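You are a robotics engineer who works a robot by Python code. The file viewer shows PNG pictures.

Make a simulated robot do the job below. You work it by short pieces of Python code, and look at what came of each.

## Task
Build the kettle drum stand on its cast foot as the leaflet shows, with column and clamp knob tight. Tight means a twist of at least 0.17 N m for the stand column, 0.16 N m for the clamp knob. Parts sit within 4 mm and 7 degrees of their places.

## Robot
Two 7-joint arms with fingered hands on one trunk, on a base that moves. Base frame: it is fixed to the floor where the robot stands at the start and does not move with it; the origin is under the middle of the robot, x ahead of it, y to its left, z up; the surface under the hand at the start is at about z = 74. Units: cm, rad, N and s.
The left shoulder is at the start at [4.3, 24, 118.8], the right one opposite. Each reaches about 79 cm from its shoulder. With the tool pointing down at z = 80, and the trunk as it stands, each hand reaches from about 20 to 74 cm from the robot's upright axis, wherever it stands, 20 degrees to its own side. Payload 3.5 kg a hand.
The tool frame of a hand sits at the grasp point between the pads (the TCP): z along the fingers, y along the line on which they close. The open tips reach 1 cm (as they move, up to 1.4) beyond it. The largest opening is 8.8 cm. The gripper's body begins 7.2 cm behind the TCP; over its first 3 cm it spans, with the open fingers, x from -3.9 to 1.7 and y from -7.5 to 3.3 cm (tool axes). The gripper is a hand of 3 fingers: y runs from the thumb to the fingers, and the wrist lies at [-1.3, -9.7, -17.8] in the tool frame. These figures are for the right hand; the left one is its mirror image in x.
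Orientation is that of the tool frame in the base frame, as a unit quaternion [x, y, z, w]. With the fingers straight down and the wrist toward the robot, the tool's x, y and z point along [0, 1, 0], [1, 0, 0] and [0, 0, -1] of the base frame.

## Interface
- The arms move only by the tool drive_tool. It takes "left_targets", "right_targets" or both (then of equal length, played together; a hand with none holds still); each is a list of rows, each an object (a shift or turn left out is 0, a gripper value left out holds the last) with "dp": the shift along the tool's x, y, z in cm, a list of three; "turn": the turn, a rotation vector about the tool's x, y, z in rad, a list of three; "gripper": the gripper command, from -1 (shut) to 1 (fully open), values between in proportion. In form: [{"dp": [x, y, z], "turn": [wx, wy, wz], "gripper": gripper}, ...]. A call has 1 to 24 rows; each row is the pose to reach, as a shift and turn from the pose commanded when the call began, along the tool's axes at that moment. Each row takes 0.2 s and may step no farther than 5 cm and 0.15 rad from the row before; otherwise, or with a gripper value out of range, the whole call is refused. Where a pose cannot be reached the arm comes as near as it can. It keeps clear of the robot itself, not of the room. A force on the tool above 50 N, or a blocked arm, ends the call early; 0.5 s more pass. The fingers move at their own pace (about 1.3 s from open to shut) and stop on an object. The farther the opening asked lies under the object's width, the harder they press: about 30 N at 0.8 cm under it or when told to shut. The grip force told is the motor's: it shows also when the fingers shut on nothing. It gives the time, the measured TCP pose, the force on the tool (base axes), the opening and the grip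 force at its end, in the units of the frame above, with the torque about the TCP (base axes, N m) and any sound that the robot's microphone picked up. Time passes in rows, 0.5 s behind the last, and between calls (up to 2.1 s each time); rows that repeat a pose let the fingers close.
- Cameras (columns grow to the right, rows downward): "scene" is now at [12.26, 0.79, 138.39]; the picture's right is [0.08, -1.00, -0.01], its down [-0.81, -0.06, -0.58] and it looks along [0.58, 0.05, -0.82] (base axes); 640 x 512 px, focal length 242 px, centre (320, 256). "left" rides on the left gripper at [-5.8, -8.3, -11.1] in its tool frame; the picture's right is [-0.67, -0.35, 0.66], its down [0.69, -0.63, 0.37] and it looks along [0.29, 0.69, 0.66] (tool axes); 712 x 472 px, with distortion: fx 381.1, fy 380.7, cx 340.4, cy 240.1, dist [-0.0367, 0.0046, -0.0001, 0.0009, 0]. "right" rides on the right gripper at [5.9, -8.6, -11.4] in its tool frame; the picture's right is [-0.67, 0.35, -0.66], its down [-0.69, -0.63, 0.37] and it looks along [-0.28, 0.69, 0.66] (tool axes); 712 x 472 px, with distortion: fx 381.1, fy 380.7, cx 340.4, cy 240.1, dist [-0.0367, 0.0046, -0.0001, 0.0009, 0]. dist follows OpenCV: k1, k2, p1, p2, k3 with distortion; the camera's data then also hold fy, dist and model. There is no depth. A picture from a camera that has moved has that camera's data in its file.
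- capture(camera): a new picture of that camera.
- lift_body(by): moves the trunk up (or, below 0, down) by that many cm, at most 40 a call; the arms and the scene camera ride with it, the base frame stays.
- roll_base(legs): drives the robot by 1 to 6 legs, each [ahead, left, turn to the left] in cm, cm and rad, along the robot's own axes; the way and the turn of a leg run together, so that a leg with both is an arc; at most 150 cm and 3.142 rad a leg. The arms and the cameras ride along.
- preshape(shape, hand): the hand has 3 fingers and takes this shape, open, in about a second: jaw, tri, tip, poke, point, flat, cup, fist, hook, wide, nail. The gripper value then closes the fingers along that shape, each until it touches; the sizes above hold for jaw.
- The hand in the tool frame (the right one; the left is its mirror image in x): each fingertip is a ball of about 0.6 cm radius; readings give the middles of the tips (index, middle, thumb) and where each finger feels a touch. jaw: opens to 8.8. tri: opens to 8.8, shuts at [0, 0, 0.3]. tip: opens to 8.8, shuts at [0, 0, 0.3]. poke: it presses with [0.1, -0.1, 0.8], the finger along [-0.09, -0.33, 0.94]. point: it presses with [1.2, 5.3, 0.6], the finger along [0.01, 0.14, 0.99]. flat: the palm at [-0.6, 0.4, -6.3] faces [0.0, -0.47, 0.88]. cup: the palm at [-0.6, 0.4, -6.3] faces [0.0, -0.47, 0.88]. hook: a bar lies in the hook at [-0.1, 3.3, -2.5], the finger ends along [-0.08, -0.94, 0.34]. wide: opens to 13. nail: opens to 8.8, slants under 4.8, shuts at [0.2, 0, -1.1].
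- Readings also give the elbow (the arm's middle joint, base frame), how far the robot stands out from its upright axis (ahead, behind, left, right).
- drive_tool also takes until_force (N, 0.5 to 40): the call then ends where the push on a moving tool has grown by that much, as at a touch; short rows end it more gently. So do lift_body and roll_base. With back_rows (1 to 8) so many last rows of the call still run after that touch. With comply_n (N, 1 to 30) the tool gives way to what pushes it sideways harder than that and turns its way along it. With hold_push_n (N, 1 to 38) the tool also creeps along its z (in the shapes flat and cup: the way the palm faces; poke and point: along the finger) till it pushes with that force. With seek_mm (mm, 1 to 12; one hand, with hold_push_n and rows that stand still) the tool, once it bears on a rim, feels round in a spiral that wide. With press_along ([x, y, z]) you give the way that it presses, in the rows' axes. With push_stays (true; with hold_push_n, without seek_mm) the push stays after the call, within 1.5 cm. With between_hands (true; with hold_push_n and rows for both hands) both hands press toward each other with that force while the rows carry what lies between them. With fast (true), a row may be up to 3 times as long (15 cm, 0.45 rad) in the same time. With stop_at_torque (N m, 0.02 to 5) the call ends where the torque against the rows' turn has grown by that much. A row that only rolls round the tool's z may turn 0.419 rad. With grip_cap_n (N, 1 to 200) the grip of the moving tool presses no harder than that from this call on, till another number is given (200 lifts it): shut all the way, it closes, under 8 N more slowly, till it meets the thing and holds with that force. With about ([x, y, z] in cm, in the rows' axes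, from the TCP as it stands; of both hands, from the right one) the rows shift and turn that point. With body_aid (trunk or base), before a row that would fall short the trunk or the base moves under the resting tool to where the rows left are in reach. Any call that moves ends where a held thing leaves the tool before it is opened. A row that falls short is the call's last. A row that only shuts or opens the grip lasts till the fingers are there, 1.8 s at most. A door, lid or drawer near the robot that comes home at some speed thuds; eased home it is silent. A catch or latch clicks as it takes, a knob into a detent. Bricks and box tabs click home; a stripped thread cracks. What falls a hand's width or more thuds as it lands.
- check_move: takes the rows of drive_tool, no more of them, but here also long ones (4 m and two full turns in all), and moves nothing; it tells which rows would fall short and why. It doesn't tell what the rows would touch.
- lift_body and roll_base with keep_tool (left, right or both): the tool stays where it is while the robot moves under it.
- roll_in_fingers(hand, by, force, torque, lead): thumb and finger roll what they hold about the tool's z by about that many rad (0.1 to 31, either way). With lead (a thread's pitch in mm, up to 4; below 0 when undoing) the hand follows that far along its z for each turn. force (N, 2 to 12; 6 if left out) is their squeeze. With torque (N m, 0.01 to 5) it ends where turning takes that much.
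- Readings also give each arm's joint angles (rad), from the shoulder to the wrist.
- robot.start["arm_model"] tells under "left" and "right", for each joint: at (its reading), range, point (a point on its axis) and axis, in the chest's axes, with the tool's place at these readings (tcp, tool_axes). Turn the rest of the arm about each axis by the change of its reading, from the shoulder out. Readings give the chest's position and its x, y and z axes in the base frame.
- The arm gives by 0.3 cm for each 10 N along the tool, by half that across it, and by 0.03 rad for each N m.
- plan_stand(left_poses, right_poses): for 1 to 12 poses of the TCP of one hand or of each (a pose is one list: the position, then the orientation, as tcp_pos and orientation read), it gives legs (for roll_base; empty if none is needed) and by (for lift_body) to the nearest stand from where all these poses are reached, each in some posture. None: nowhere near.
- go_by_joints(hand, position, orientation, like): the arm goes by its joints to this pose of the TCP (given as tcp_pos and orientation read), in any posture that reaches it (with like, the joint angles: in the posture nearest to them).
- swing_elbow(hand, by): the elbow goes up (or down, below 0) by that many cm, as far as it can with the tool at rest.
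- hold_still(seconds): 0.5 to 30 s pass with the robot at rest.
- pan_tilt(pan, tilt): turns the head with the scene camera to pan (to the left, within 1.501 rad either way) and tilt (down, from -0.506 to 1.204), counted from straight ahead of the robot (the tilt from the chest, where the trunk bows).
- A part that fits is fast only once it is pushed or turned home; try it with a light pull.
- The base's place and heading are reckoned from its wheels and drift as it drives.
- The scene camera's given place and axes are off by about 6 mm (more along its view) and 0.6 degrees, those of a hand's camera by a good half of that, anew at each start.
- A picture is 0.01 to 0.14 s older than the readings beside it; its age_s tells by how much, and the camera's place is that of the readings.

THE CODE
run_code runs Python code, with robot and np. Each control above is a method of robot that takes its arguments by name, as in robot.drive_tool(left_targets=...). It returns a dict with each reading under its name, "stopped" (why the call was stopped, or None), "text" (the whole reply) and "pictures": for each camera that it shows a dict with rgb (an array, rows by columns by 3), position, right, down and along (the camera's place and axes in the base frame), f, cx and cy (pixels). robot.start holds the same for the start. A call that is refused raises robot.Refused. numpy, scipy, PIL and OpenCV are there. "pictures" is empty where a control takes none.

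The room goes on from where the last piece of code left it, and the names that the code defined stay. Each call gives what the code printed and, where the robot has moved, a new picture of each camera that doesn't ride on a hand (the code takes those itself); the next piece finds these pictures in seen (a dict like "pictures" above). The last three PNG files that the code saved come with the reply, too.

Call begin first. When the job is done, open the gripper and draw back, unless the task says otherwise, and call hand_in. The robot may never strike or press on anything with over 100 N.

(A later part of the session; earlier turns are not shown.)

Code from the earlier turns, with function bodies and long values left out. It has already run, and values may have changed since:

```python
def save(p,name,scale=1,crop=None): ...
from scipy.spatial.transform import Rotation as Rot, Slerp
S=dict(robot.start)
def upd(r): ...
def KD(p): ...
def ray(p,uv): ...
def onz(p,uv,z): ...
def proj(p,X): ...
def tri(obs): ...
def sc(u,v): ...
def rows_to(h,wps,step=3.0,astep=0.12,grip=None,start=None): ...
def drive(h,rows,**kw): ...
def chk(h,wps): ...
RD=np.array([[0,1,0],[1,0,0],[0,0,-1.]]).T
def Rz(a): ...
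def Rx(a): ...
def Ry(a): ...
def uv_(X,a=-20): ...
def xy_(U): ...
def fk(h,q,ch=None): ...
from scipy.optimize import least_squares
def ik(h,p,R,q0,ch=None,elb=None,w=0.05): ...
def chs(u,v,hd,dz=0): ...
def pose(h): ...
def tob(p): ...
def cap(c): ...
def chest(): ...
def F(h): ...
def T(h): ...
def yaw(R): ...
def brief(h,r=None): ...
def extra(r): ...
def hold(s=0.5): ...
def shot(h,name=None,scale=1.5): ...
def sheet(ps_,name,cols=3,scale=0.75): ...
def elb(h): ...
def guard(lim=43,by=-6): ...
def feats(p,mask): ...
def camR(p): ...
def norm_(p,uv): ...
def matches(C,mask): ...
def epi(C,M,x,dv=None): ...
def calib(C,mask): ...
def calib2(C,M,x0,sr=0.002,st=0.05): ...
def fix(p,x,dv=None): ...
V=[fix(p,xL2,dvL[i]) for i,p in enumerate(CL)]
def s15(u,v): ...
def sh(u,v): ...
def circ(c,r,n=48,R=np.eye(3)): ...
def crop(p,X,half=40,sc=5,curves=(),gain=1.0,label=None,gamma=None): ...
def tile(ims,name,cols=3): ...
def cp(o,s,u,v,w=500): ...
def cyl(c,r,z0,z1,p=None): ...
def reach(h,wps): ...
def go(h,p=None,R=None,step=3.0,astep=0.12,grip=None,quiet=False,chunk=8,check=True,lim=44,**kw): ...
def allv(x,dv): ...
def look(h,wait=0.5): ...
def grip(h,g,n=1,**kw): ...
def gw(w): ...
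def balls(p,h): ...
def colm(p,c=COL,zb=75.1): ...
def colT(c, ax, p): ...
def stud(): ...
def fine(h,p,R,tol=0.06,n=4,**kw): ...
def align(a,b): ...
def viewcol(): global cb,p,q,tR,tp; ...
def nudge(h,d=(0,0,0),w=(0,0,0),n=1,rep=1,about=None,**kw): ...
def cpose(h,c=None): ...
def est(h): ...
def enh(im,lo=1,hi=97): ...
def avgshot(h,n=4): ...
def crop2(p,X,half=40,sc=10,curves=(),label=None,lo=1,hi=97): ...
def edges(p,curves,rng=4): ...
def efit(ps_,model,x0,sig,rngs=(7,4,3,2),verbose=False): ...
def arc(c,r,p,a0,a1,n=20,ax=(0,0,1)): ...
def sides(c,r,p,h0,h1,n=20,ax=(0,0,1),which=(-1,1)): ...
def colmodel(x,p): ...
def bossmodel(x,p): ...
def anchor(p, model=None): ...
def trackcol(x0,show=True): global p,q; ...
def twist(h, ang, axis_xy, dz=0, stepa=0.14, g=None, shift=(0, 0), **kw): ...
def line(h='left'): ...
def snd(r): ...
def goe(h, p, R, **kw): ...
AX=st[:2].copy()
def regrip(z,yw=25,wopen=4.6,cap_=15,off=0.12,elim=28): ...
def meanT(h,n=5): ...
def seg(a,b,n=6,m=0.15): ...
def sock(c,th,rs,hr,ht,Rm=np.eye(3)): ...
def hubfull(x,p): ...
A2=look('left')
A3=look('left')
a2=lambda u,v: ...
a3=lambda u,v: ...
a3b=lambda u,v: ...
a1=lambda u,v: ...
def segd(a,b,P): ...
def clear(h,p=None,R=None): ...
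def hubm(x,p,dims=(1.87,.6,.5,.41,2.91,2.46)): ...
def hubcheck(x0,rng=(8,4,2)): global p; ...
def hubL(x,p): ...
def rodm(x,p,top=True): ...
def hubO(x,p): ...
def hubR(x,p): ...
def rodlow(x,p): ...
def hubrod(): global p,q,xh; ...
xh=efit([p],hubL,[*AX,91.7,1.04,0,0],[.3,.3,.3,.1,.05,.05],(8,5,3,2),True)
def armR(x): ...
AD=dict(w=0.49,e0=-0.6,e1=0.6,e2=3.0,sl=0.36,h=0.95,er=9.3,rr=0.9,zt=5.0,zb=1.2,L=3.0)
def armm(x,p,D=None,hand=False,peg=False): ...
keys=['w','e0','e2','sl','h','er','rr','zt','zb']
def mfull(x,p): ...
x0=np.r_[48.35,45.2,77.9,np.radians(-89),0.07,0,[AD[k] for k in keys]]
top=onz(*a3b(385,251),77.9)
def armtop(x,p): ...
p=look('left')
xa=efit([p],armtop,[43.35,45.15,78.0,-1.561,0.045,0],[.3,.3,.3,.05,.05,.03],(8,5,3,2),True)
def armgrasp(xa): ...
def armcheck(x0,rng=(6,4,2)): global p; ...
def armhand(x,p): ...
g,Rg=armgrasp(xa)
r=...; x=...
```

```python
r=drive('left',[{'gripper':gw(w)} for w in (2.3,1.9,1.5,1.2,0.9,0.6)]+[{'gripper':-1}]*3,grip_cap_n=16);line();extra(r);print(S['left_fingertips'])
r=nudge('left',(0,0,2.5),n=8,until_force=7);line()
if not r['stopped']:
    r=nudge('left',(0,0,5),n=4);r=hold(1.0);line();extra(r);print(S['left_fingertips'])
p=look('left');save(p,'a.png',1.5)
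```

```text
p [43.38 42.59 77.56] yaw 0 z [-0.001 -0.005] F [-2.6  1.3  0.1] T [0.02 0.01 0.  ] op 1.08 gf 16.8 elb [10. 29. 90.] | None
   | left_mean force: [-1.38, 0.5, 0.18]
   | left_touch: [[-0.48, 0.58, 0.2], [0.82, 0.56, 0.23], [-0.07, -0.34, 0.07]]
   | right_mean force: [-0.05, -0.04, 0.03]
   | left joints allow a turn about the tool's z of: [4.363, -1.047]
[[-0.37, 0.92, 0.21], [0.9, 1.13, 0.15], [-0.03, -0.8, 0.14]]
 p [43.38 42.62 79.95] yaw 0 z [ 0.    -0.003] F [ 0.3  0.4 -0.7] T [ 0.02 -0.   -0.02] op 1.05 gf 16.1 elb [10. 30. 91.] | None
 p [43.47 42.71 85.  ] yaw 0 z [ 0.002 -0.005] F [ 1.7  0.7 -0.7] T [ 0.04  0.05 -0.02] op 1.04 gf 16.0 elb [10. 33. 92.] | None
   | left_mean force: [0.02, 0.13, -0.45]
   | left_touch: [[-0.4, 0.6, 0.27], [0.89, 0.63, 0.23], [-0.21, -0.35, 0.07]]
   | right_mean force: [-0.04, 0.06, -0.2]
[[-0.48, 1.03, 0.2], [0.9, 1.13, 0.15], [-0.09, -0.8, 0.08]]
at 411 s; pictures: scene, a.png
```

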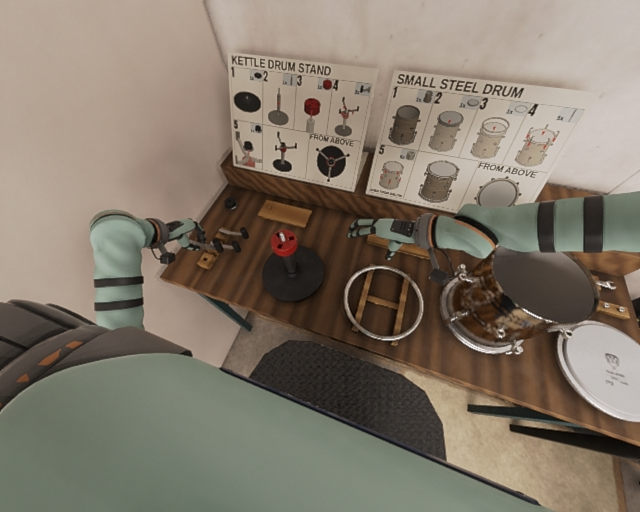

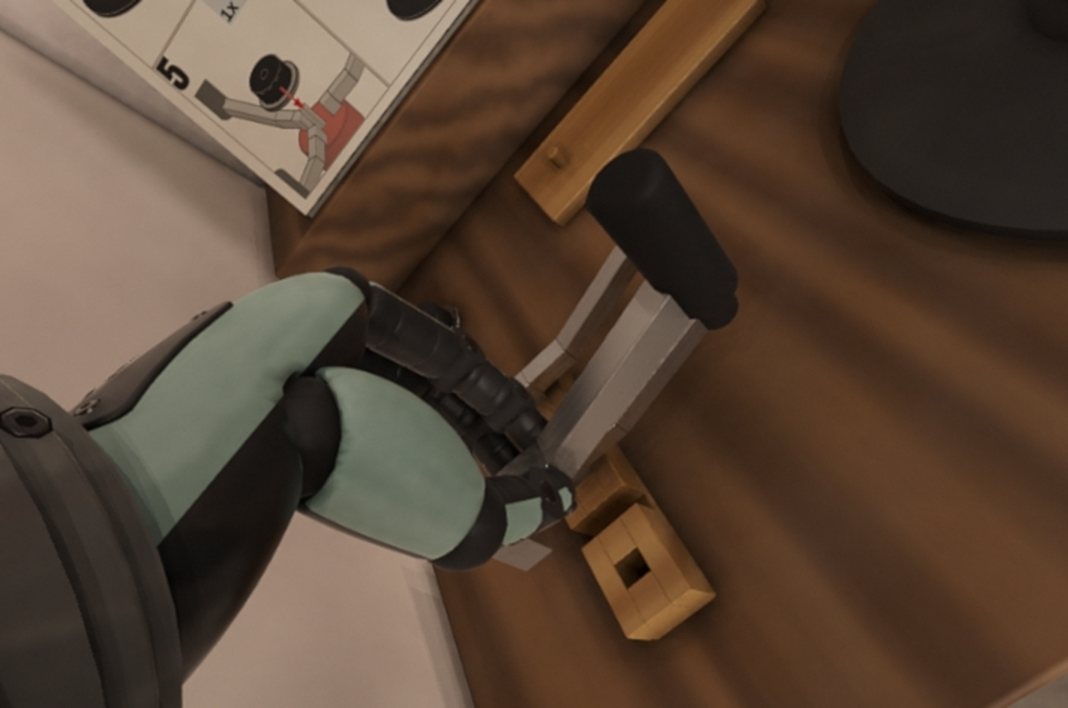

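```python
RA=Rz(-90)@RD
print(reach('left',[([44,38,95],Rz(-30)@RD),([43,28,99],RA),([43.5,19.1,98],RA),([43.9,19.1,92],RA),([*(AX+4.47*np.array([np.cos(np.radians(-60)),np.sin(np.radians(-60))])),92.4],Rz(30)@RD)]))
go('left',[44,38,95],Rz(-30)@RD,step=2,astep=0.1,quiet=True,lim=42)
go('left',[43,28,99],RA,step=2,astep=0.1,quiet=True,lim=42)
go('left',[43.5,19.1,98],RA,step=2)
p=look('left');q=look('right',0);tp,tR=est('left');print(S['left_fingertips'])
x0=np.r_[tp+tR@[2.6,0.1,-0.35],np.radians(yaw(tR)-90),0.03,0]
def pegm(x,L=3.0):
    R=armR(x);o=np.array(x[:3]);K=[(-.6,-.5),(.6,-.5),(.6,.5),(-.6,.5),(-.6,-.5)]
    return [np.array([o+R@[a,b,z] for a,b in K]) for z in(0,-L)]+[np.array([o+R@[a,b,z] for z in(0,-L)]) for a,b in K[:4]]
tile([crop2(p,tp+[-1,0,-1],165,3,armm(x0,p)+pegm(x0)+hubm(xh,p),hi=99),crop2(q,tp+[0,0,-2],99,5,armm(x0,q)+pegm(x0)+hubm(xh,q),hi=99)],'a.png',2)
```

```text
(True, 'every row is in reach')
  elbow lowered to [21. 40. 96.]
  elbow lowered to [22. 42. 98.]
  elbow lowered to [23. 42. 98.]
left p [43.503 18.803 97.92 ] yaw -90.4 z [ 0.004  0.001 -1.   ] F [ 0.9 -0.7 -0.5] T [-0.021 -0.029  0.03 ] open 0.99 gf 15.9 elb [26. 40. 97.] stop None
   err [ 0.003 -0.297 -0.08 ] 0.008
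[[-0.48, 0.94, 0.27], [0.99, 0.95, 0.19], [-0.01, -0.81, 0.09]]
at 419 s; pictures: scene, a.png
```

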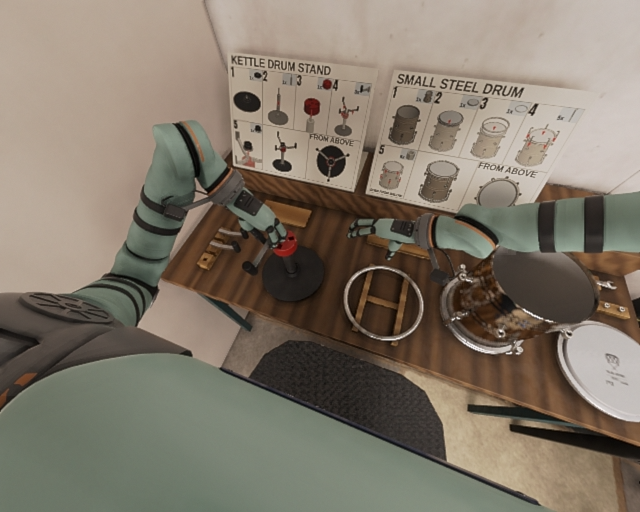

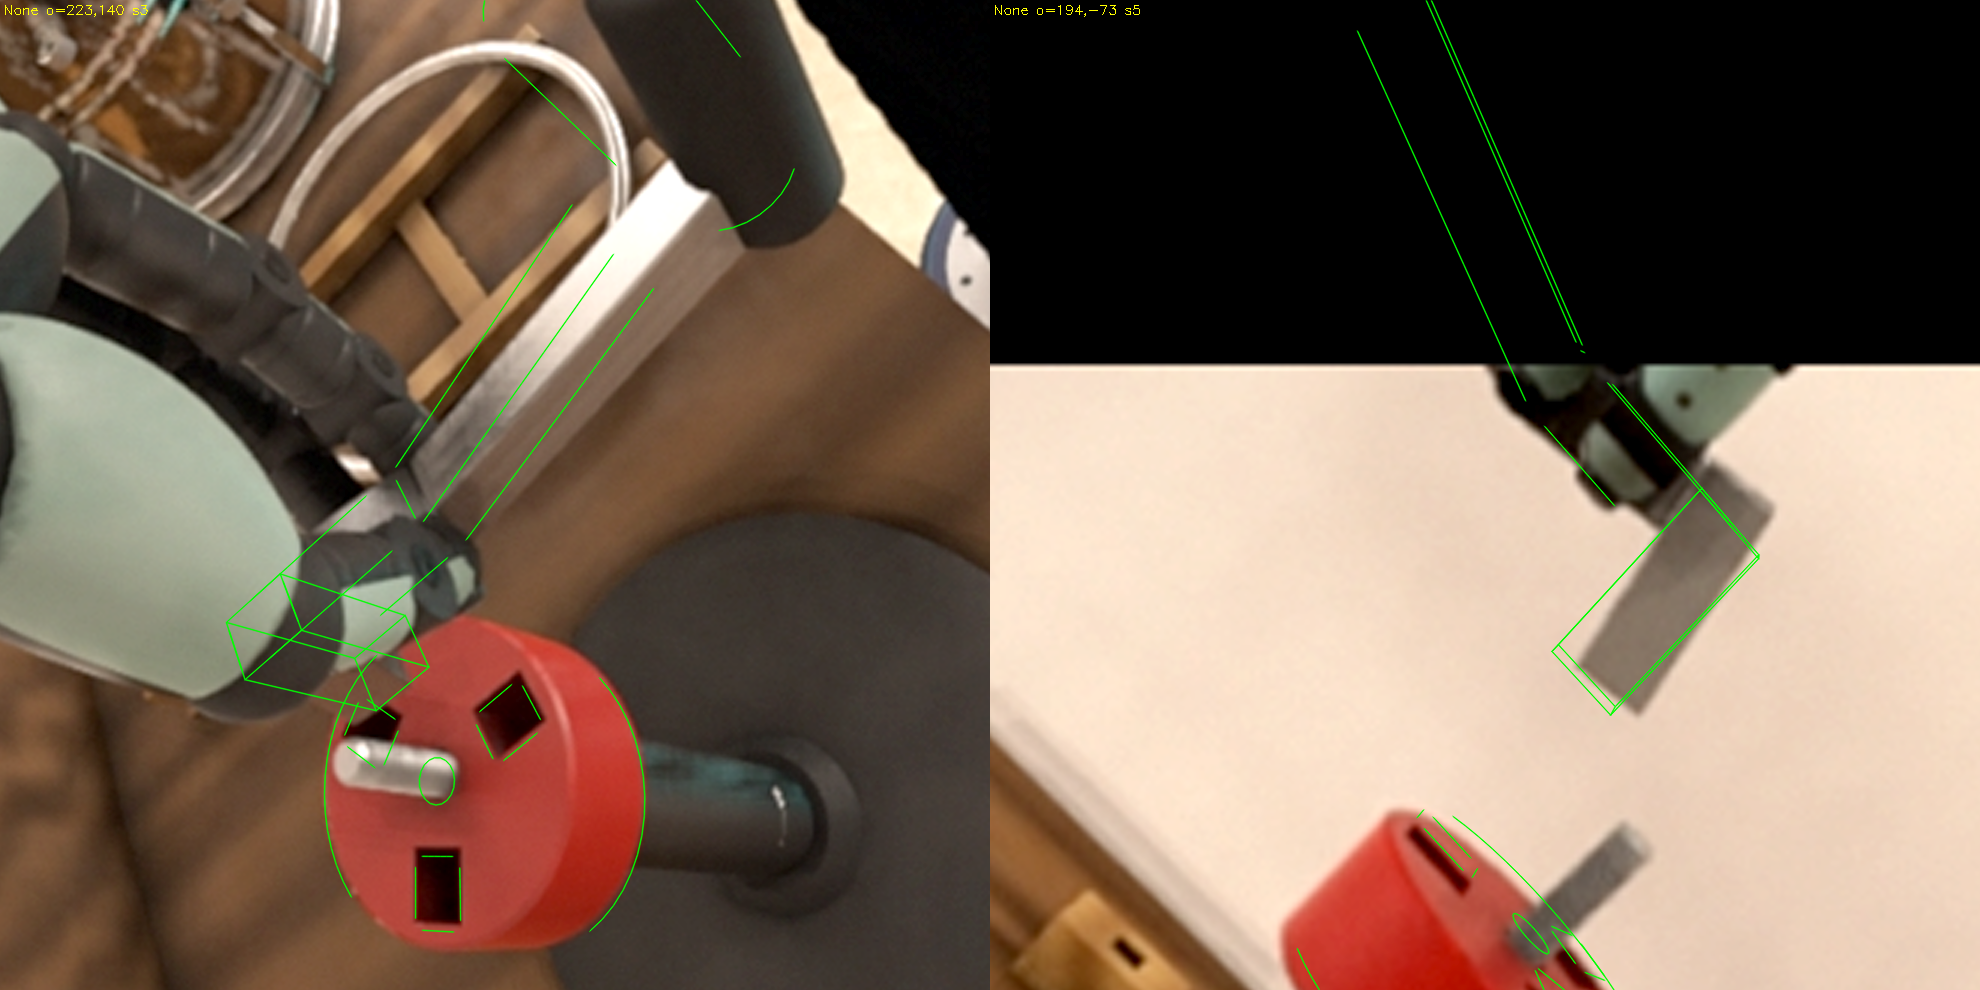

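```python
print(S['right_joint angles'])
tg=([48.5,1,96],Rz(84)@Ry(-24)@RD);print(reach('right',[tg]))
go('right',*tg);print(S['right_joint angles'])
p=look('left');q=look('right',0);tp,tR=est('left')
x0=np.r_[tp+tR@[2.55,0.1,-0.85],np.radians(yaw(tR)-90),0.22,0]
tile([crop2(p,tp+[-2,0,0],165,3,armm(x0,p)+pegm(x0,3.4),hi=99),crop2(q,tp+[0,0,-2],124,4,armm(x0,q)+pegm(x0,3.4),hi=99)[:990,:990]],'a.png',2)
```

```text
[1.653, 0.794, -1.946, 1.88, -1.918, -0.136, -2.841]
(True, 'every row is in reach')
right p [48.449  1.033 96.01 ] yaw 83.8 z [ 0.043  0.396 -0.917] F [-0.6  0.6  0.3] T [-0.016  0.015  0.   ] open 8.55 gf 0.2 elb [ 44. -42. 119.] stop None
   err [-0.051  0.033  0.01 ] 0.01
[1.452, 0.894, -1.613, 2.094, -2.231, 0.208, -2.773]
at 421 s; pictures: scene, a.png
```

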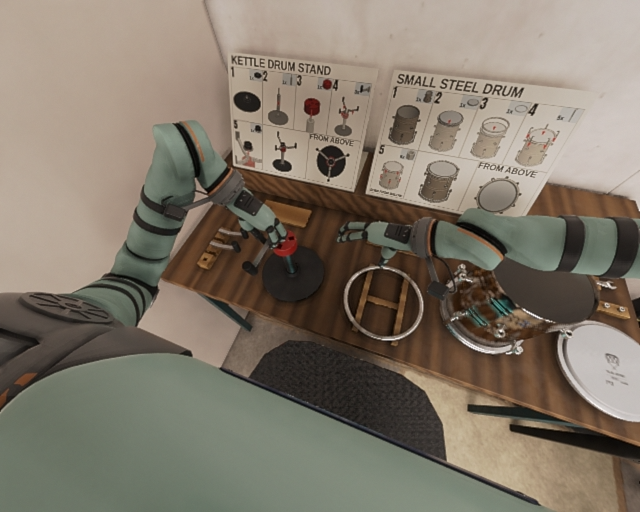

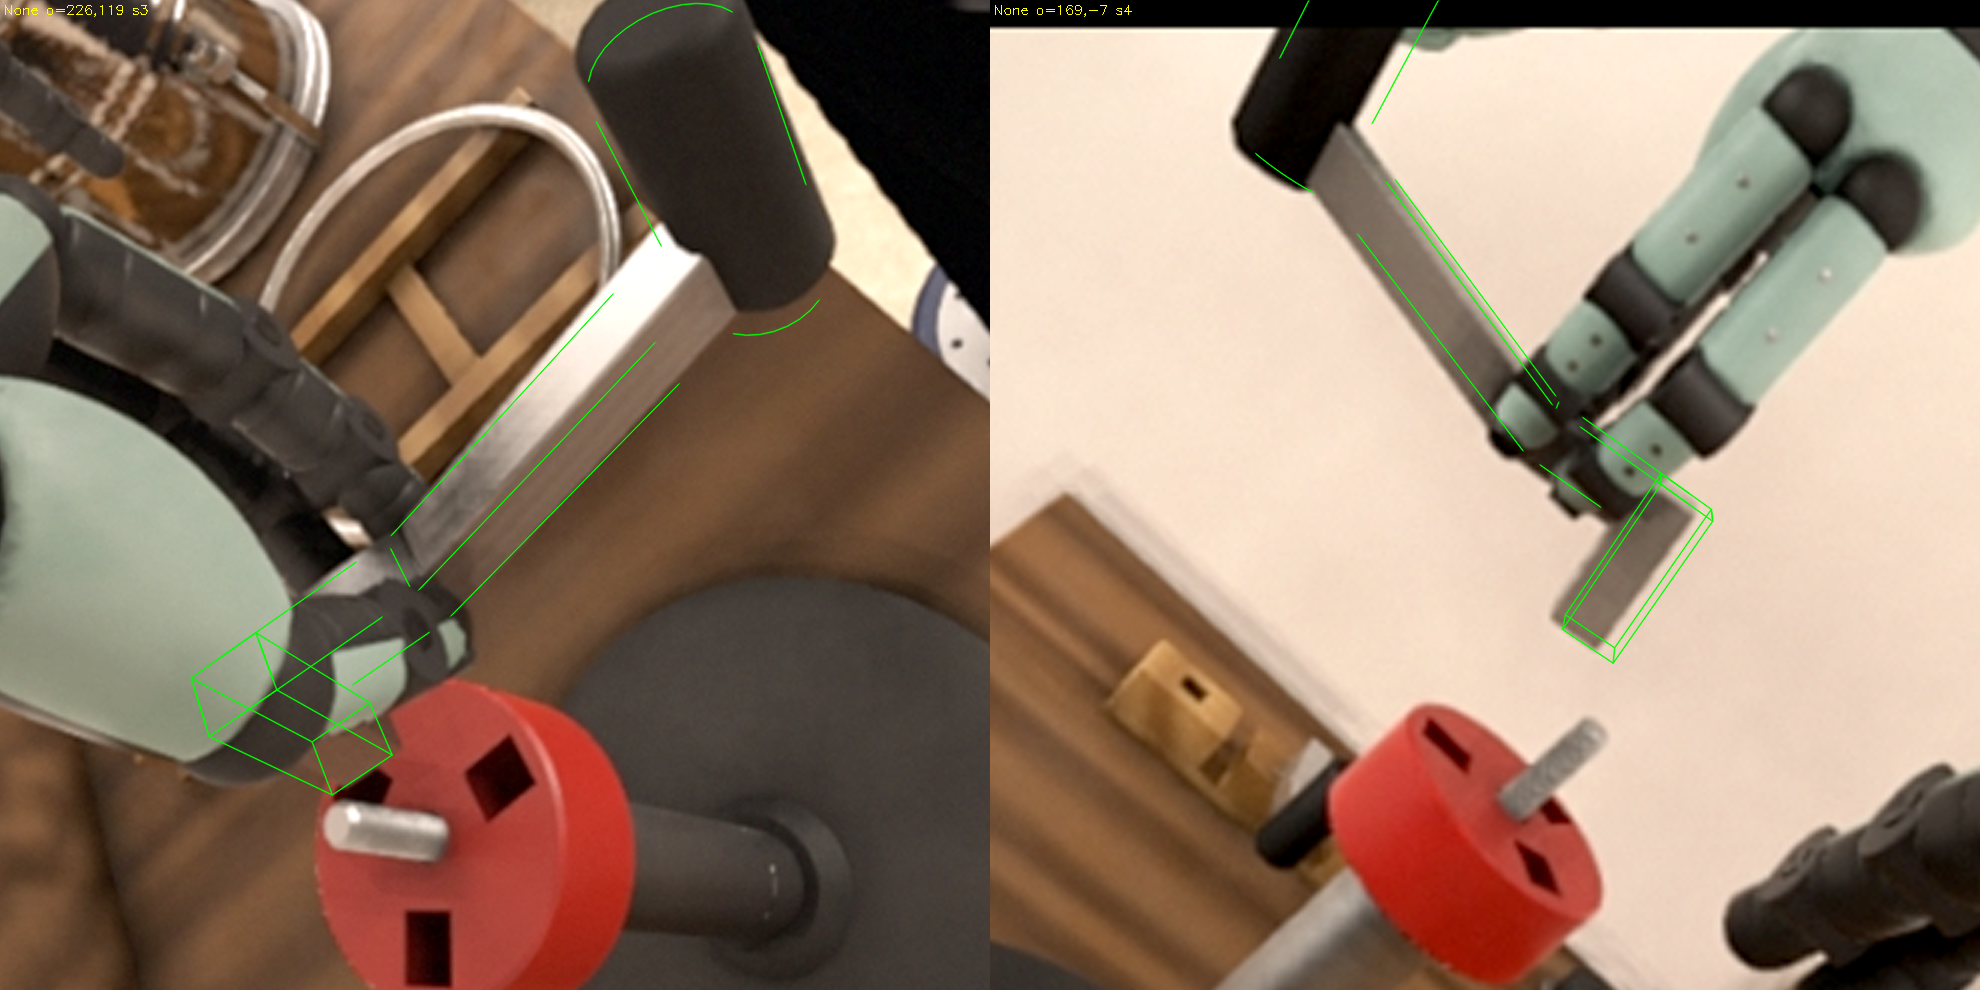

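```python
HUB=np.array([48.43,19.08,91.7])
def prism_edges(Vs,cam,which='sil'):
    # Vs: 8 vertices, index bits (e,t,z); returns silhouette edges as (i,j)
    c=Vs.mean(0);faces={}
    for b in range(3):
        for s in(0,1):
            idx=[i for i in range(8) if (i>>b)&1==s];P=Vs[idx];n=np.cross(P[1]-P[0],P[2]-P[0]);n*=np.sign(n@(P.mean(0)-c));faces[b,s]=n@(cam-P.mean(0))>0
    out=[]
    for b in range(3):
        o=[k for k in range(3) if k!=b]
        for i in range(8):
            if (i>>b)&1==0:
                f=[faces[k,(i>>k)&1] for k in o]
                if f[0]!=f[1] or (which=='all' and f[0] and f[1]): out.append((b,i,i|1<<b))
    return out
THUMB=np.array([(0,240),(215,170),(262,182),(330,245),(368,285),(355,312),(387,322),(387,345),(350,365),(325,374),(295,386),(200,350),(0,472)],np.float32)
def armcurves(x,p,D):
    R=armR(x);o=np.array(x[:3]);cam=R.T@(p['position']-o);w=D['w'];e2=D['e2'];sl=D['sl'];h=D['h'];cs=[]
    e3=D['er']-1.3;a0=e2+1.1
    Vs=np.array([[(a0,e3)[i&1],(-w,w)[i>>1&1],sl*((a0,e3)[i&1]-e2)-(h,0)[i>>2&1]] for i in range(8)])
    for b,i,j in p.setdefault('E1',prism_edges(Vs,cam,'all' if p['cam']=='left' else 'sil')):
        if b==0: cs.append(seg(Vs[i],Vs[j],14,0))
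    pe=D['pe'];Vs=np.array([[(-pe,pe)[i&1],(-w,w)[i>>1&1],(-D['L'],0)[i>>2&1]] for i in range(8)])
    for b,i,j in p.setdefault('E2',prism_edges(Vs,cam)):
        a,c=Vs[i].copy(),Vs[j].copy()
        if b==2:
            if a[0]>0 or p['cam']=='left': c[2]=-1.6 if p['cam']!='left' else -D['L']+0.9
            if p['cam']=='left' and a[1]*cam[1]<0: continue
            cs.append(seg(a,c,12,0.08))
        elif a[2]<-1 and (p['cam']!='left' or b==0): cs.append(seg(a,c,8,0.15))
        elif a[2]>-1 and b==0 and p['cam']!='left': c[0]=0.1;cs.append(seg(a,c,4,0.2))
    cs=[c@R.T+o for c in cs];P=lambda e,t,z:o+R@np.array([e,t,z]);ax=R[:,2]
    cs+=sides(P(D['er'],0,0),D['rr'],p,D['zb']+1.5,D['zt']-0.4,8,ax)+[arc(P(D['er'],0,D['zt']-0.07),D['rr']-0.04,p,110,250,10,ax),arc(P(D['er'],0,D['zb']+0.07),D['rr']-0.04,p,-35,35,6,ax)]
    return cs
def hubcurves(th,p,skip=()):
    c=HUB;cs=[arc(c-[0,0,2.46],2.89,p,-55,55,20)]+sides(c,2.91,p,-2.1,-0.4,6)+sides(c,0.39,p,1.2,2.3,6)
    if p['cam']!='left': cs+=[arc(c,2.87,p,110,160,8),arc(c,2.87,p,200,250,8)]+sides(c,1.4,p,-9,-4,10)
    else: cs+=[arc(c-[0,0,14.5],1.8,p,-60,60,10)]
    for k in range(3):
        if k not in skip: cs+=sock(c,th+k*2*np.pi/3,1.87,.6,.5)
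    return cs
def shiftcam(p,d):
    q=dict(p);q['position']=p['position']+d;return q
def hubanchor(p,th,skip=(),fixth=False):
    def m(x,pp): return [c+x[:3] for c in hubcurves(x[3],pp,skip)]
    x=efit([p],m,[0,0,0,th],[.2,.2,.15,1e-4 if fixth else .05],(6,4,2));return shiftcam(p,-x[:3]),x
AD.update(pe=0.58,L=3.3)
pa,xp=hubanchor(p,np.radians(180),(1,));qa,xq=hubanchor(q,np.radians(180));print(xp,xq,np.degrees([xp[3],xq[3]]))
dk=['sl','h','er','rr','zt','zb','pe','L','e2','w']
def mf(x,pp):
    D=dict(AD);D.update(zip(dk,x[6:]));return armcurves(x,pp,D)
x1=x0.copy();x1[:3]+=[-0.3,0,-0.05]
xa=efit([pa,qa],mf,np.r_[x1,[AD[k] for k in dk]],[.3,.3,.3,.05,.08,.08,.05,.05,.15,.05,.2,.2,.05,.3,.1,.02],(10,7,4,3,2),True);print(xa[:3],np.degrees(xa[3:6]),dict(zip(dk,xa[6:].round(3).tolist())))
def showfit(x,m,th):
    tile([crop2(pa,tp+[-1.5,0,-1],165,3,m(x,pa)+hubcurves(th,pa),hi=99),crop2(qa,tp+[0,0,-2],124,4,m(x,qa)+hubcurves(th,qa),hi=99)[:990,:990]],'a.png',2)
showfit(xa,mf,xp[3])
```

```text
[-0.181 -0.017  0.163  3.14 ] [-0.107 -0.195 -0.2    3.143] [179.894 180.102]
  fit med 0.07
[45.972 18.834 98.5  ] [-180.892   10.76    -4.282] {'sl': 0.328, 'h': 1.133, 'er': 9.076, 'rr': 0.954, 'zt': 4.649, 'zb': 0.559, 'pe': 0.523, 'L': 3.098, 'e2': 2.514, 'w': 0.466}
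at 421 s; pictures: a.png
```

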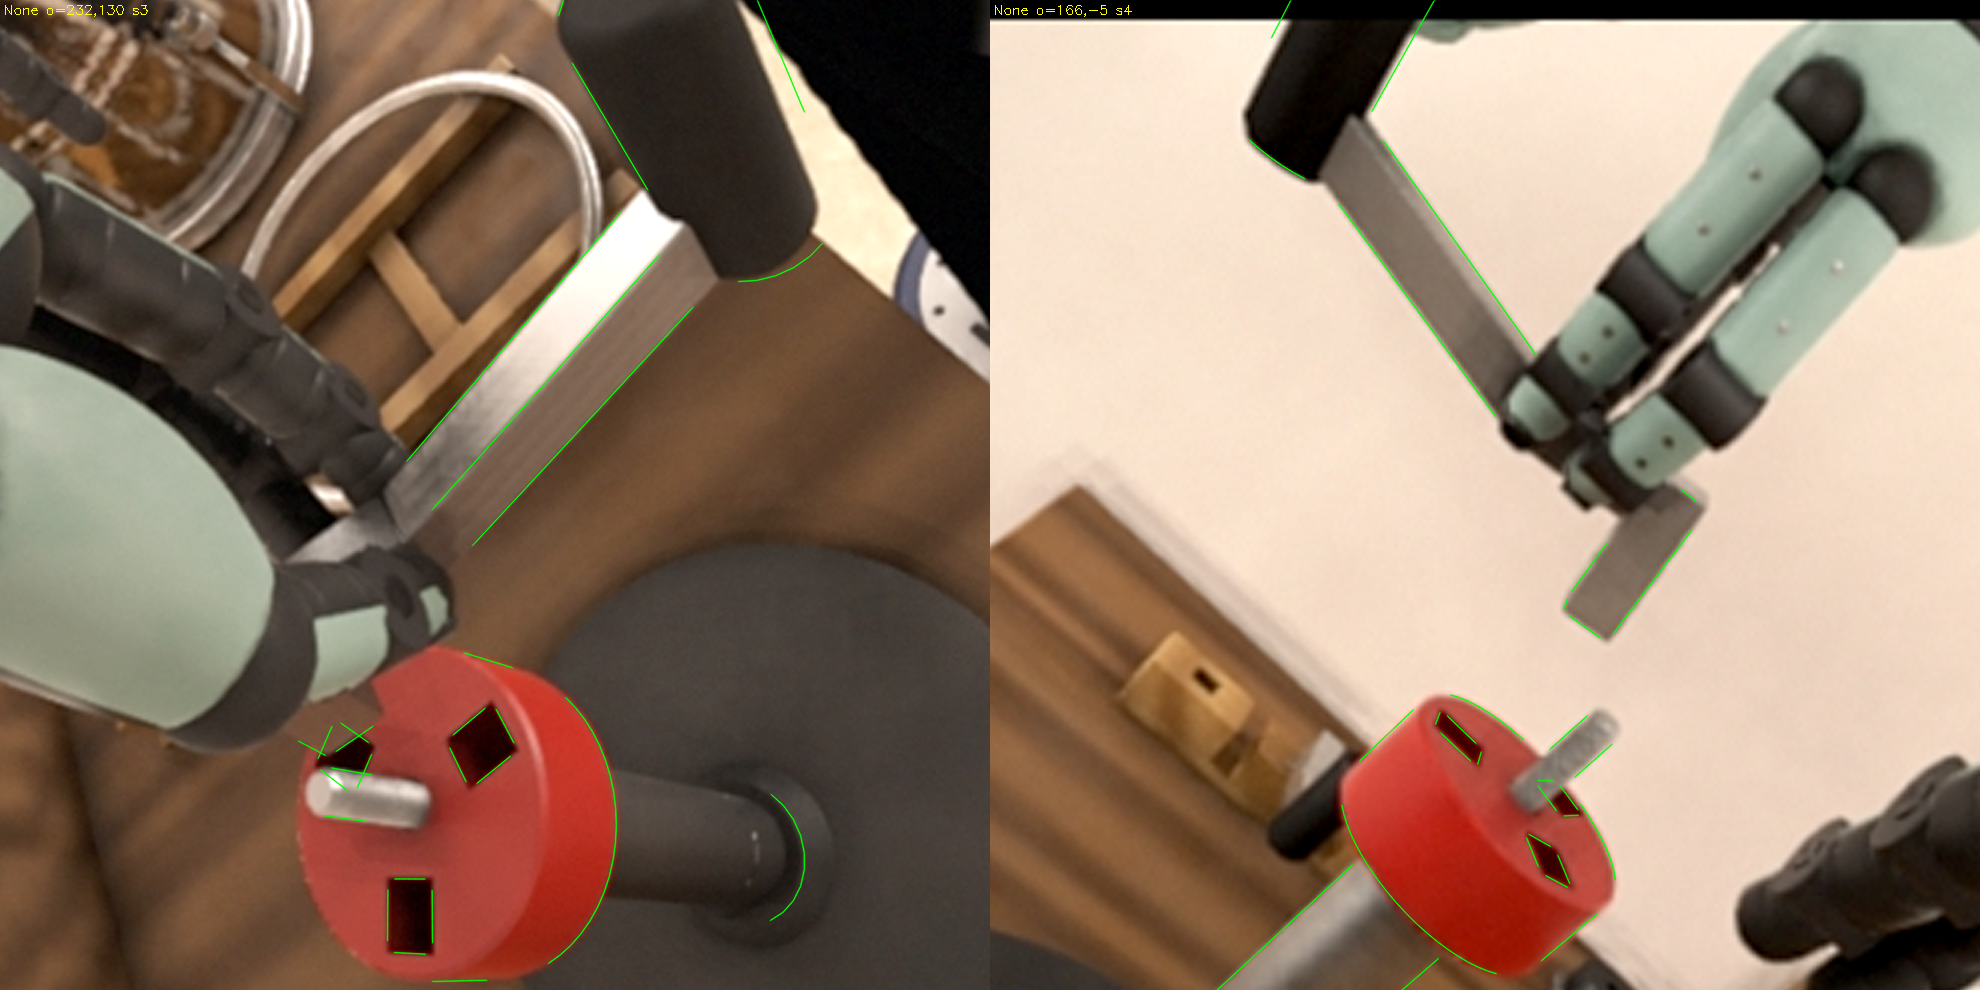

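```python
HUB=np.array([48.4,19.08,91.6]);HD=(1.9,.605,.507,2.95,2.5)
def hubcurves(th,p,skip=()):
    c=HUB;rs,hr,ht,R,H=HD;cs=[arc(c-[0,0,H],R-.02,p,-55,55,20)]+sides(c,R,p,-2.1,-0.4,6)+sides(c,0.39,p,1.2,2.3,6)
    if p['cam']!='left': cs+=[arc(c,R-.04,p,110,160,8),arc(c,R-.04,p,200,250,8)]+sides(c,1.4,p,-9,-4,10)
    else: cs+=[arc(c-[0,0,14.5],1.8,p,-60,60,10)]
    for k in range(3):
        if k not in skip: cs+=sock(c,th+k*2*np.pi/3,rs,hr,ht)
    return cs
pa,xp=hubanchor(p,np.radians(180),(1,));qa,xq=hubanchor(q,np.radians(180),(2,));print(xp,xq,np.degrees([xp[3],xq[3]]))
tile([crop2(pa,tp+[2,0,-2],50,9,hi=99),crop2(pa,tp+[-6,0,1.5],75,6,hi=99),crop2(qa,tp+[2,0,-2],50,9,hi=99),crop2(qa,tp+[-5,0,1],50,9,hi=99)],'a.png',2)
```

```text
[-0.019 -0.126  0.044  3.14 ] [-0.007  0.097 -0.208  3.165] [179.926 181.334]
at 421 s; pictures: a.png
```

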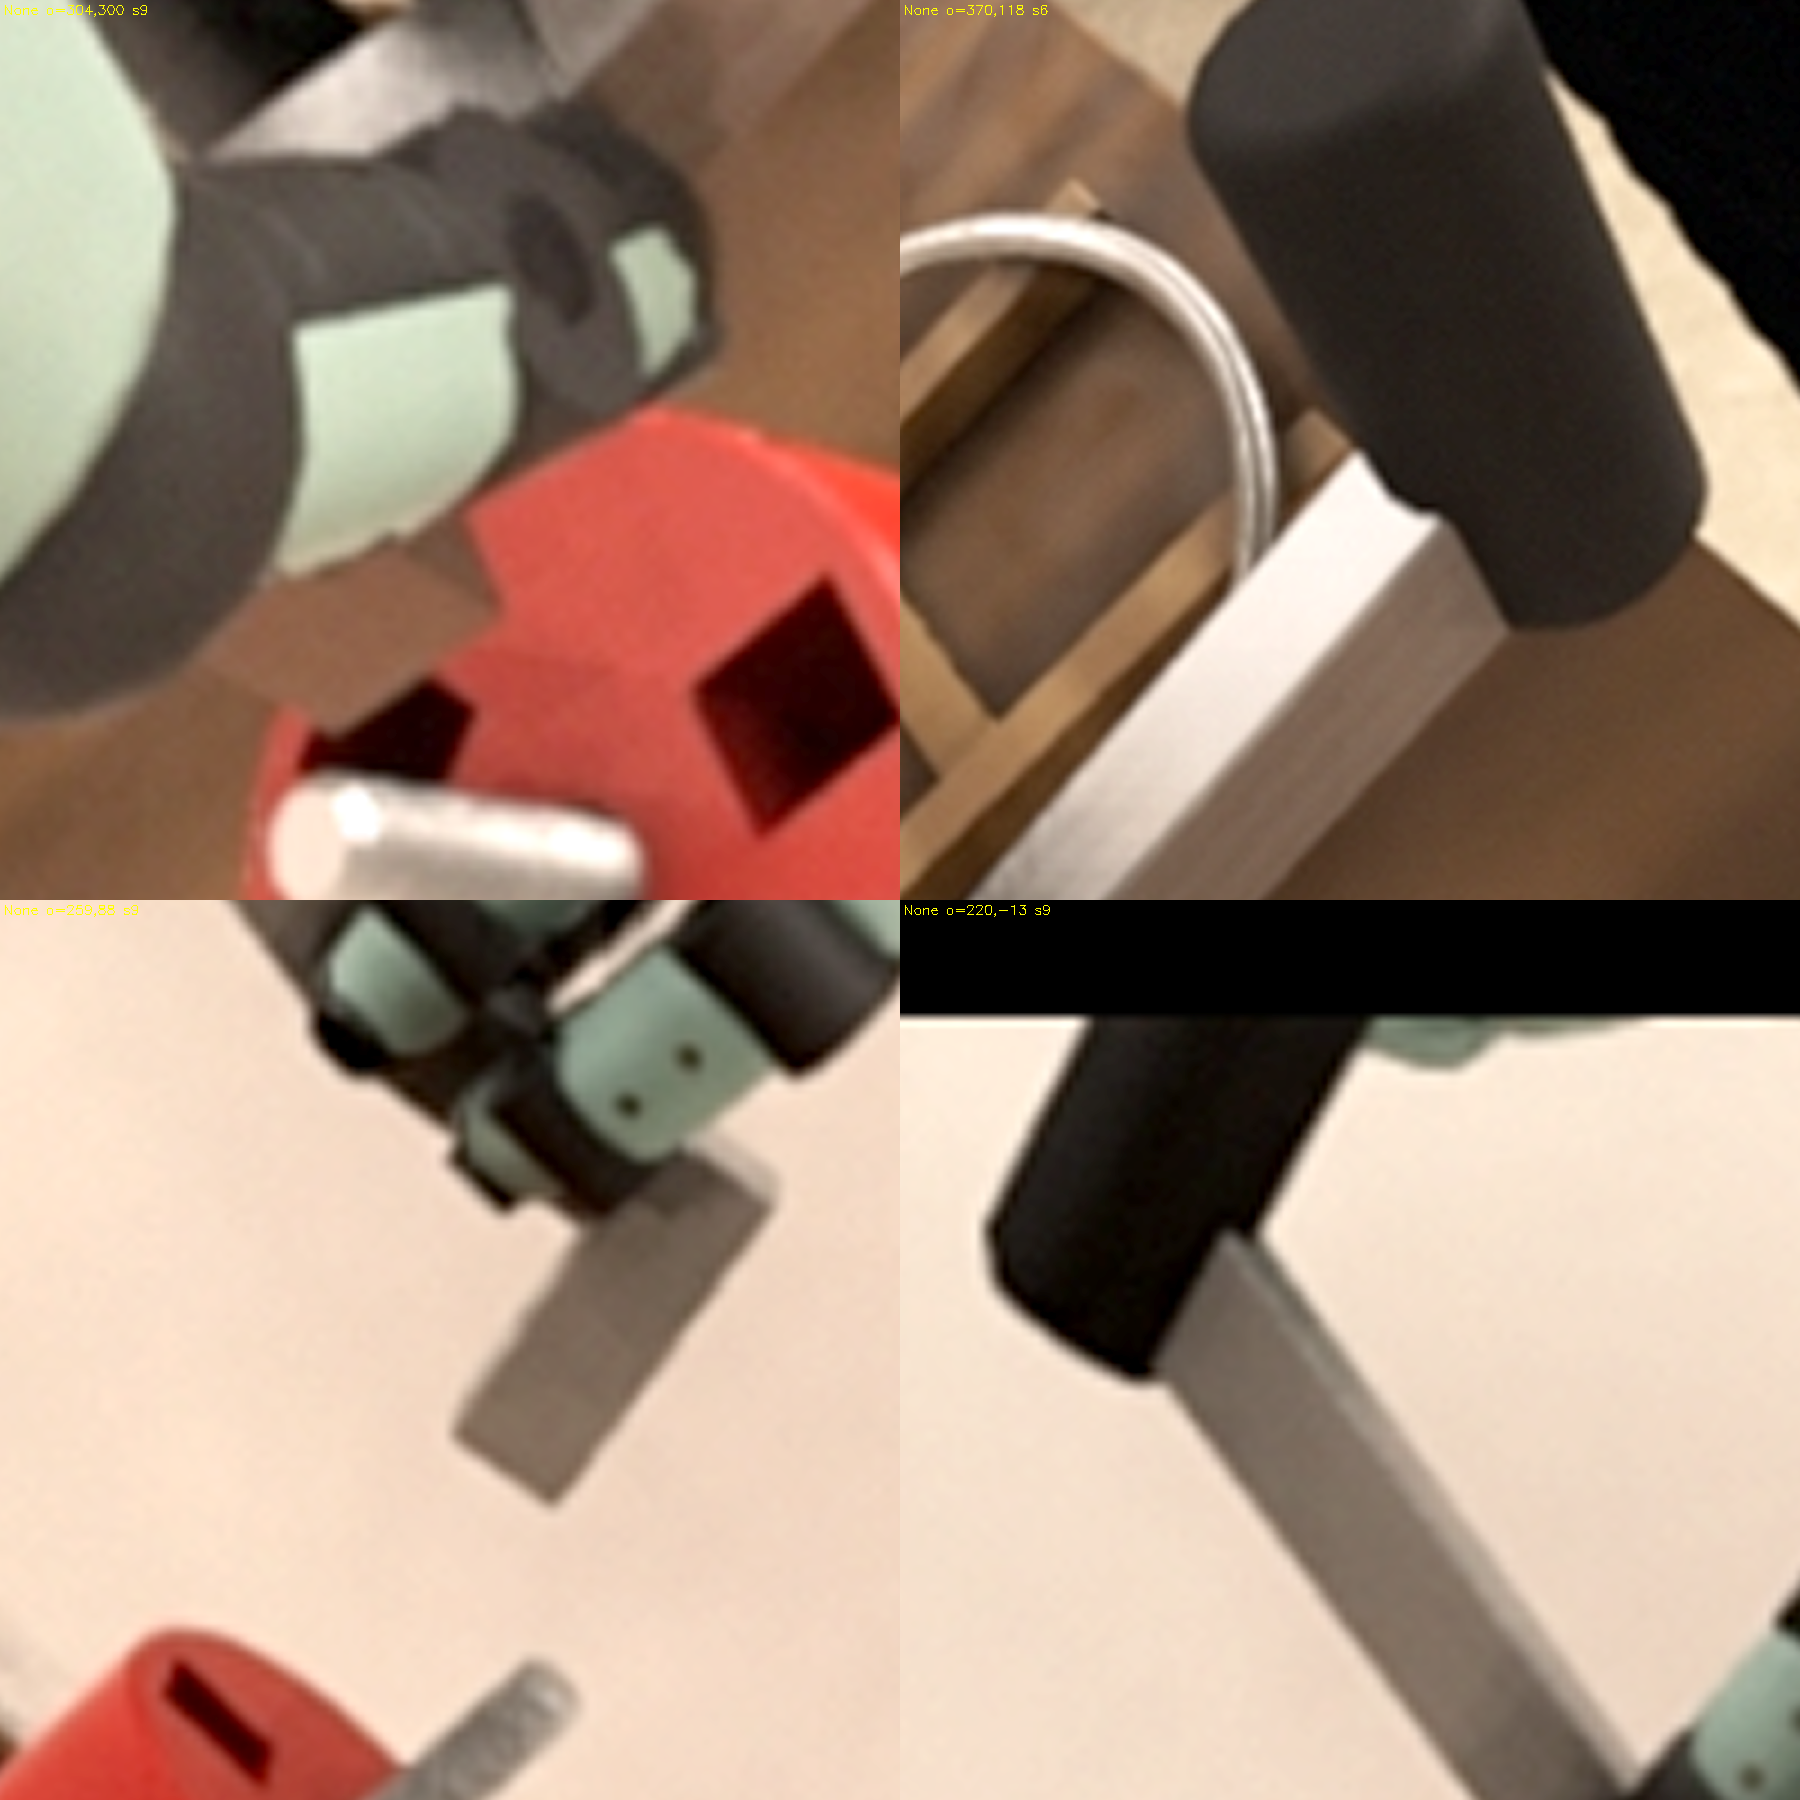

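```python
def org(p,X,half):
    uv=proj(p,X)[0];return (int(round(uv[0]))-half,int(round(uv[1]))-half)
o1=org(pa,tp+[2,0,-2],50);o2=org(pa,tp+[-6,0,1.5],75);o3=org(qa,tp+[2,0,-2],50);o4=org(qa,tp+[-5,0,1],50)
# arm frame: e outward, t = left of e; heading 180 -> t=-v : thumb side is t=-w
def pts(z):
    pe,L,h,eE,zE,w=z[6:]
    return [(pa,(pe,-w,-L),cp(o1,9,503,612,900)),(pa,(-pe,-w,-L),cp(o1,9,335,732,900)),(qa,(pe,w,-L),cp(o3,9,452,1435,900)),(qa,(-pe,w,-L),cp(o3,9,553,1507,900)),(qa,(-.58,w,0),cp(o3,9,776,1207,900)),
      (pa,(eE,w,zE),cp(o2,6,1357,452,900)),(pa,(eE,-w,zE),cp(o2,6,1441,518,900)),(pa,(eE,-w,zE-h),cp(o2,6,1510,630,900)),(qa,(eE,w,zE),cp(o4,9,1228,1233,900)),(qa,(eE,w,zE-h),cp(o4,9,1152,1365,900)),(pa,(2.97,-w,0),cp(o1,9,562,97,900))]
z0=np.r_[xa[:6],0.57,3.1,1.05,8.3,1.8,0.49]
def f(z):
    R=armR(z);return np.concatenate([proj(c,z[:3]+R@np.array(X))[0]-uv for c,X,uv in pts(z)]+[(z[6:]-z0[6:])/[.05,.3,.1,.4,.3,.02]])
s=least_squares(f,z0);z=s.x;print(z[:3],np.degrees(z[3:6]),z[6:],s.fun.round(1))
AD.update(pe=z[6],L=z[7],h=z[8],w=z[11],e2=2.97,sl=z[10]/(z[9]-2.97))
def armcurves(x,p,D):
    R=armR(x);o=np.array(x[:3]);w=D['w'];e2=D['e2'];sl=D['sl'];h=D['h'];pe=D['pe'];L=D['L'];e3=D['er']-1.3;a0=e2+1.1
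    sb=lambda t,dz:seg((a0,t,sl*(a0-e2)-dz),(e3,t,sl*(e3-e2)-dz),14,0)
    if p['cam']=='left': cs=[sb(w,0),sb(-w,0),sb(-w,h),seg((-pe,-w,-L),(pe,-w,-L),8,.15),seg((pe,-w,-L),(pe,0.1,-L),5,.2)]
    else: cs=[sb(w,0),sb(w,h),seg((-pe,w,-L),(pe,w,-L),8,.15),seg((-pe,w,-L),(-.58,w,0),14,.08),seg((pe,w,-L),(pe,w,-1.7),8,.12)]
    cs=[c@R.T+o for c in cs];P=lambda e,t,z:o+R@np.array([e,t,z]);ax=R[:,2]
    cs+=sides(P(D['er'],0,0),D['rr'],p,D['zb']+1.5,D['zt']-0.4,8,ax)+[arc(P(D['er'],0,D['zt']-0.07),D['rr']-0.04,p,110,250,10,ax),arc(P(D['er'],0,D['zb']+0.07),D['rr']-0.04,p,-35,35,6,ax)]
    return cs
AD.update(er=9.05,rr=0.88,zt=4.6,zb=0.6)
xa=efit([pa,qa],mf,np.r_[z[:6],[AD[k] for k in dk]],[.1,.1,.1,.02,.02,.02,.02,.05,.15,.03,.2,.2,.03,.1,.03,.02],(5,3,2),True);print(xa[:3],np.degrees(xa[3:6]),dict(zip(dk,xa[6:].round(3).tolist())))
showfit(xa,mf,xp[3])
```

```text
[45.812 18.829 98.654] [-180.63    11.104   -3.316] [0.564 3.29  1.108 8.221 1.73  0.479] [ 0.   0.4 -0.2 -0.1 -0.6 -0.5 -0.2 -0.3 -0.3  0.3  0.7 -2.   0.8  0.9 -0.9 -0.1  0.5  1.   1.   0.8 -0.4  0.2 -0.1  0.6  0.6 -0.2 -0.2 -0.6]
  fit med 0.18
[45.823 18.835 98.64 ] [-180.446   11.342   -4.034] {'sl': 0.331, 'h': 1.136, 'er': 9.008, 'rr': 0.872, 'zt': 4.645, 'zb': 0.457, 'pe': 0.587, 'L': 3.305, 'e2': 2.97, 'w': 0.478}
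at 421 s; pictures: a.png
```

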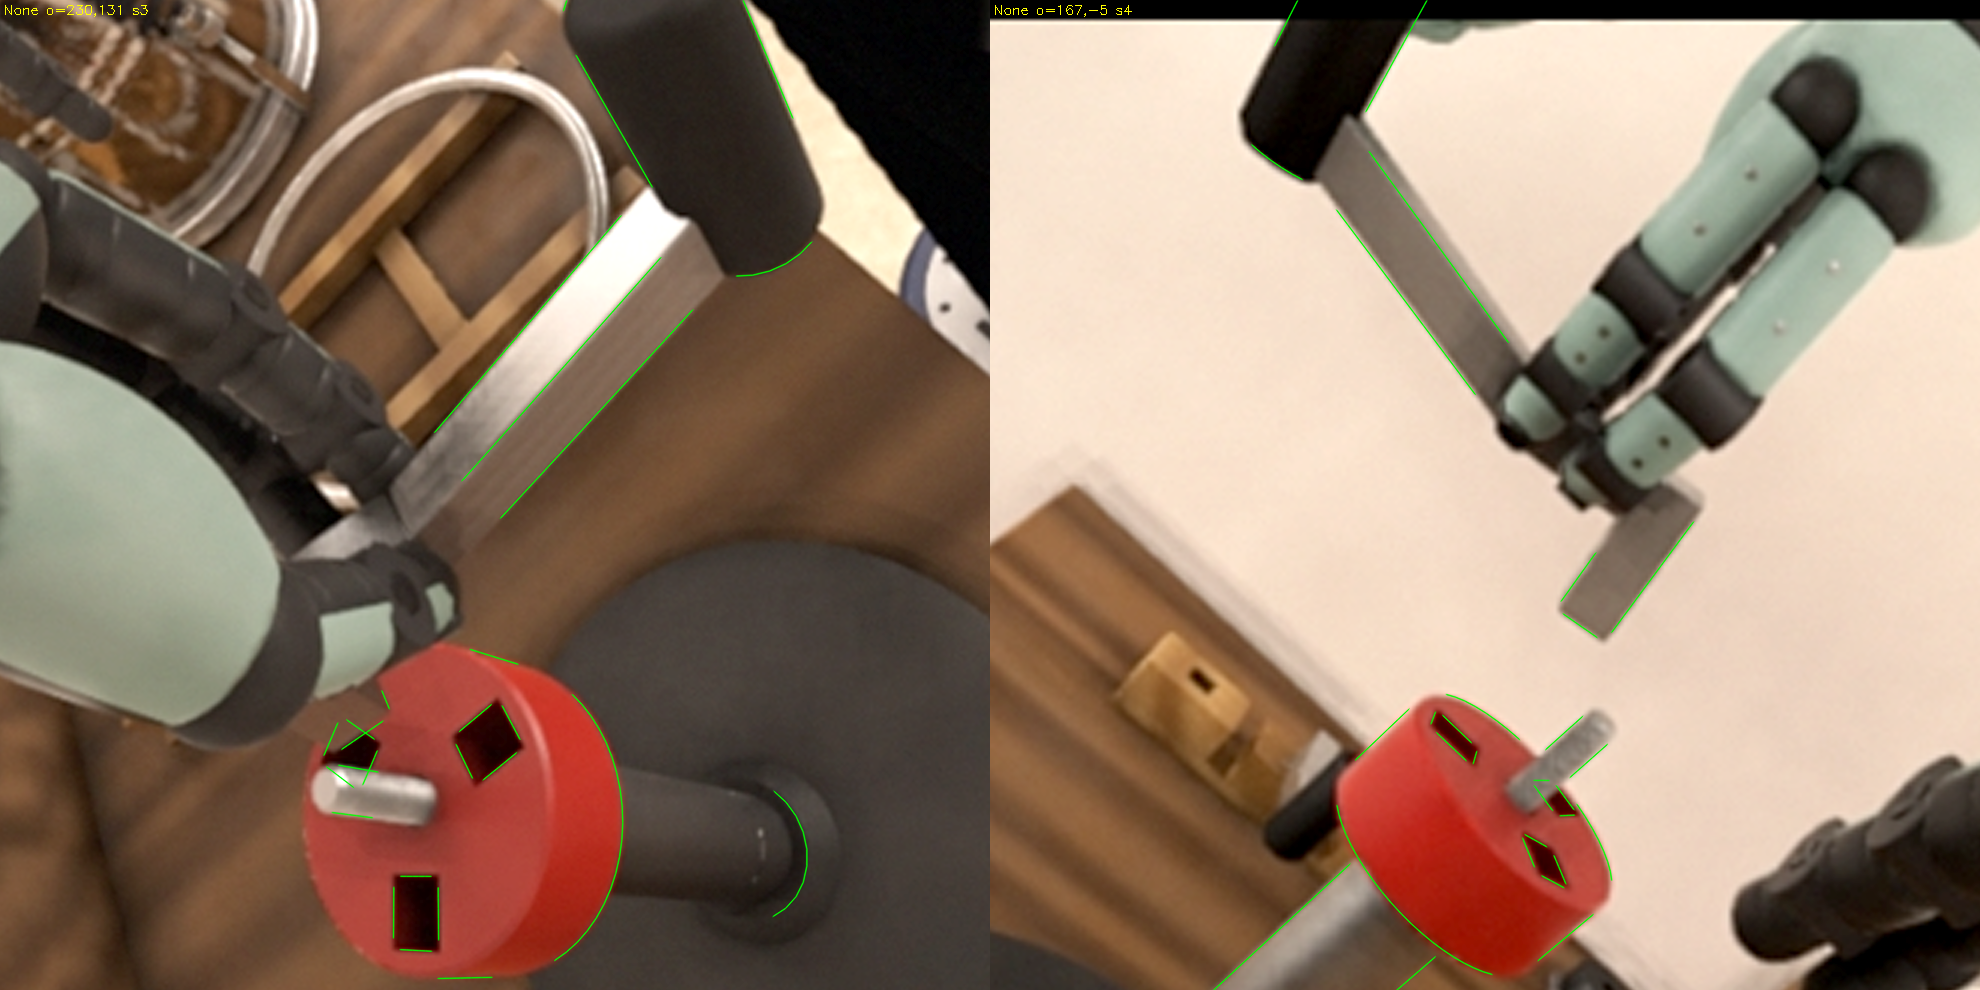

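```python
AD.update(zip(dk,xa[6:]));xa=xa[:6].copy();TH=xp[3]
def am(x,pp): return armcurves(x,pp,AD)
def movearm(xa,xt,camshift=np.zeros(3),**kw):
    tp,tR=est('left');tp=tp+camshift
    w=Rot.from_matrix(armR(xt)@armR(xa).T).as_rotvec();d=np.array(xt[:3])-xa[:3]
    n=max(1,int(np.ceil(max(np.linalg.norm(d)/0.8,np.linalg.norm(w)/0.05))))
    return nudge('left',d,w,n=n,about=tR.T@(xa[:3]-tp),**kw)
def sockpose(th,gap): return np.r_[HUB+[1.9*np.cos(th),1.9*np.sin(th),gap+AD['L']],th,0,0]
def measarm(x0,th,skipL=(1,),skipR=(0,2),rng=(6,4,3,2)):
    global p,q,pa,qa,tp,tR,xp,xq
    hold(0.5);p=avgshot('left',2);q=avgshot('right',2);tp,tR=est('left')
    pa,xp=hubanchor(p,th,skipL);qa,xq=hubanchor(q,xp[3],skipR,True)
    x=efit([pa,qa],am,x0,[.3,.3,.3,.05,.08,.08],rng)
    Es=[np.mean(np.concatenate([e[2] for e in edges(c,am(x,c),2)])).round(2) for c in(pa,qa)]
    b=x[:3]+armR(x)@[0,0,-AD['L']];sc_=HUB+[1.9*np.cos(xp[3]),1.9*np.sin(xp[3]),0]
    print('peg end - socket',b-sc_,'head-th %.1f pitch %.1f roll %.1f'%((np.degrees(x[3]-xp[3])+180)%360-180,*np.degrees(x[4:6])),'th %.1f'%np.degrees(xp[3]),'anch',xp[:3].round(2),xq[:3].round(2),Es)
    tile([crop2(pa,tp+[-1.5,0,-1],165,3,am(x,pa)+hubcurves(xp[3],pa,skipL),hi=99),crop2(qa,tp+[0,0,-1],99,5,am(x,qa)+hubcurves(xp[3],qa,skipR),hi=99)],'a.png',2)
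    return x,xp[3]
xa[3]=xa[3]%(2*np.pi)
xt=sockpose(TH,0.9)
r=movearm(xa,xt,until_force=3);line()
xa,TH=measarm(xt,TH)
```

```text
p [43.97 19.22 95.44] yaw -90 z [-0.194 -0.067] F [-0.4  0.1 -0.7] T [-0.01  0.03 -0.01] op 0.99 gf 16.1 elb [26. 40. 98.] | None
peg end - socket [-0.125  0.109  0.943] head-th 0.4 pitch -0.1 roll -0.1 th 180.1 anch [-0.02 -0.03 -0.  ] [-0.03  0.08 -0.2 ] [np.float64(1.0), np.float64(0.88)]
at 423 s; pictures: scene, a.png
```

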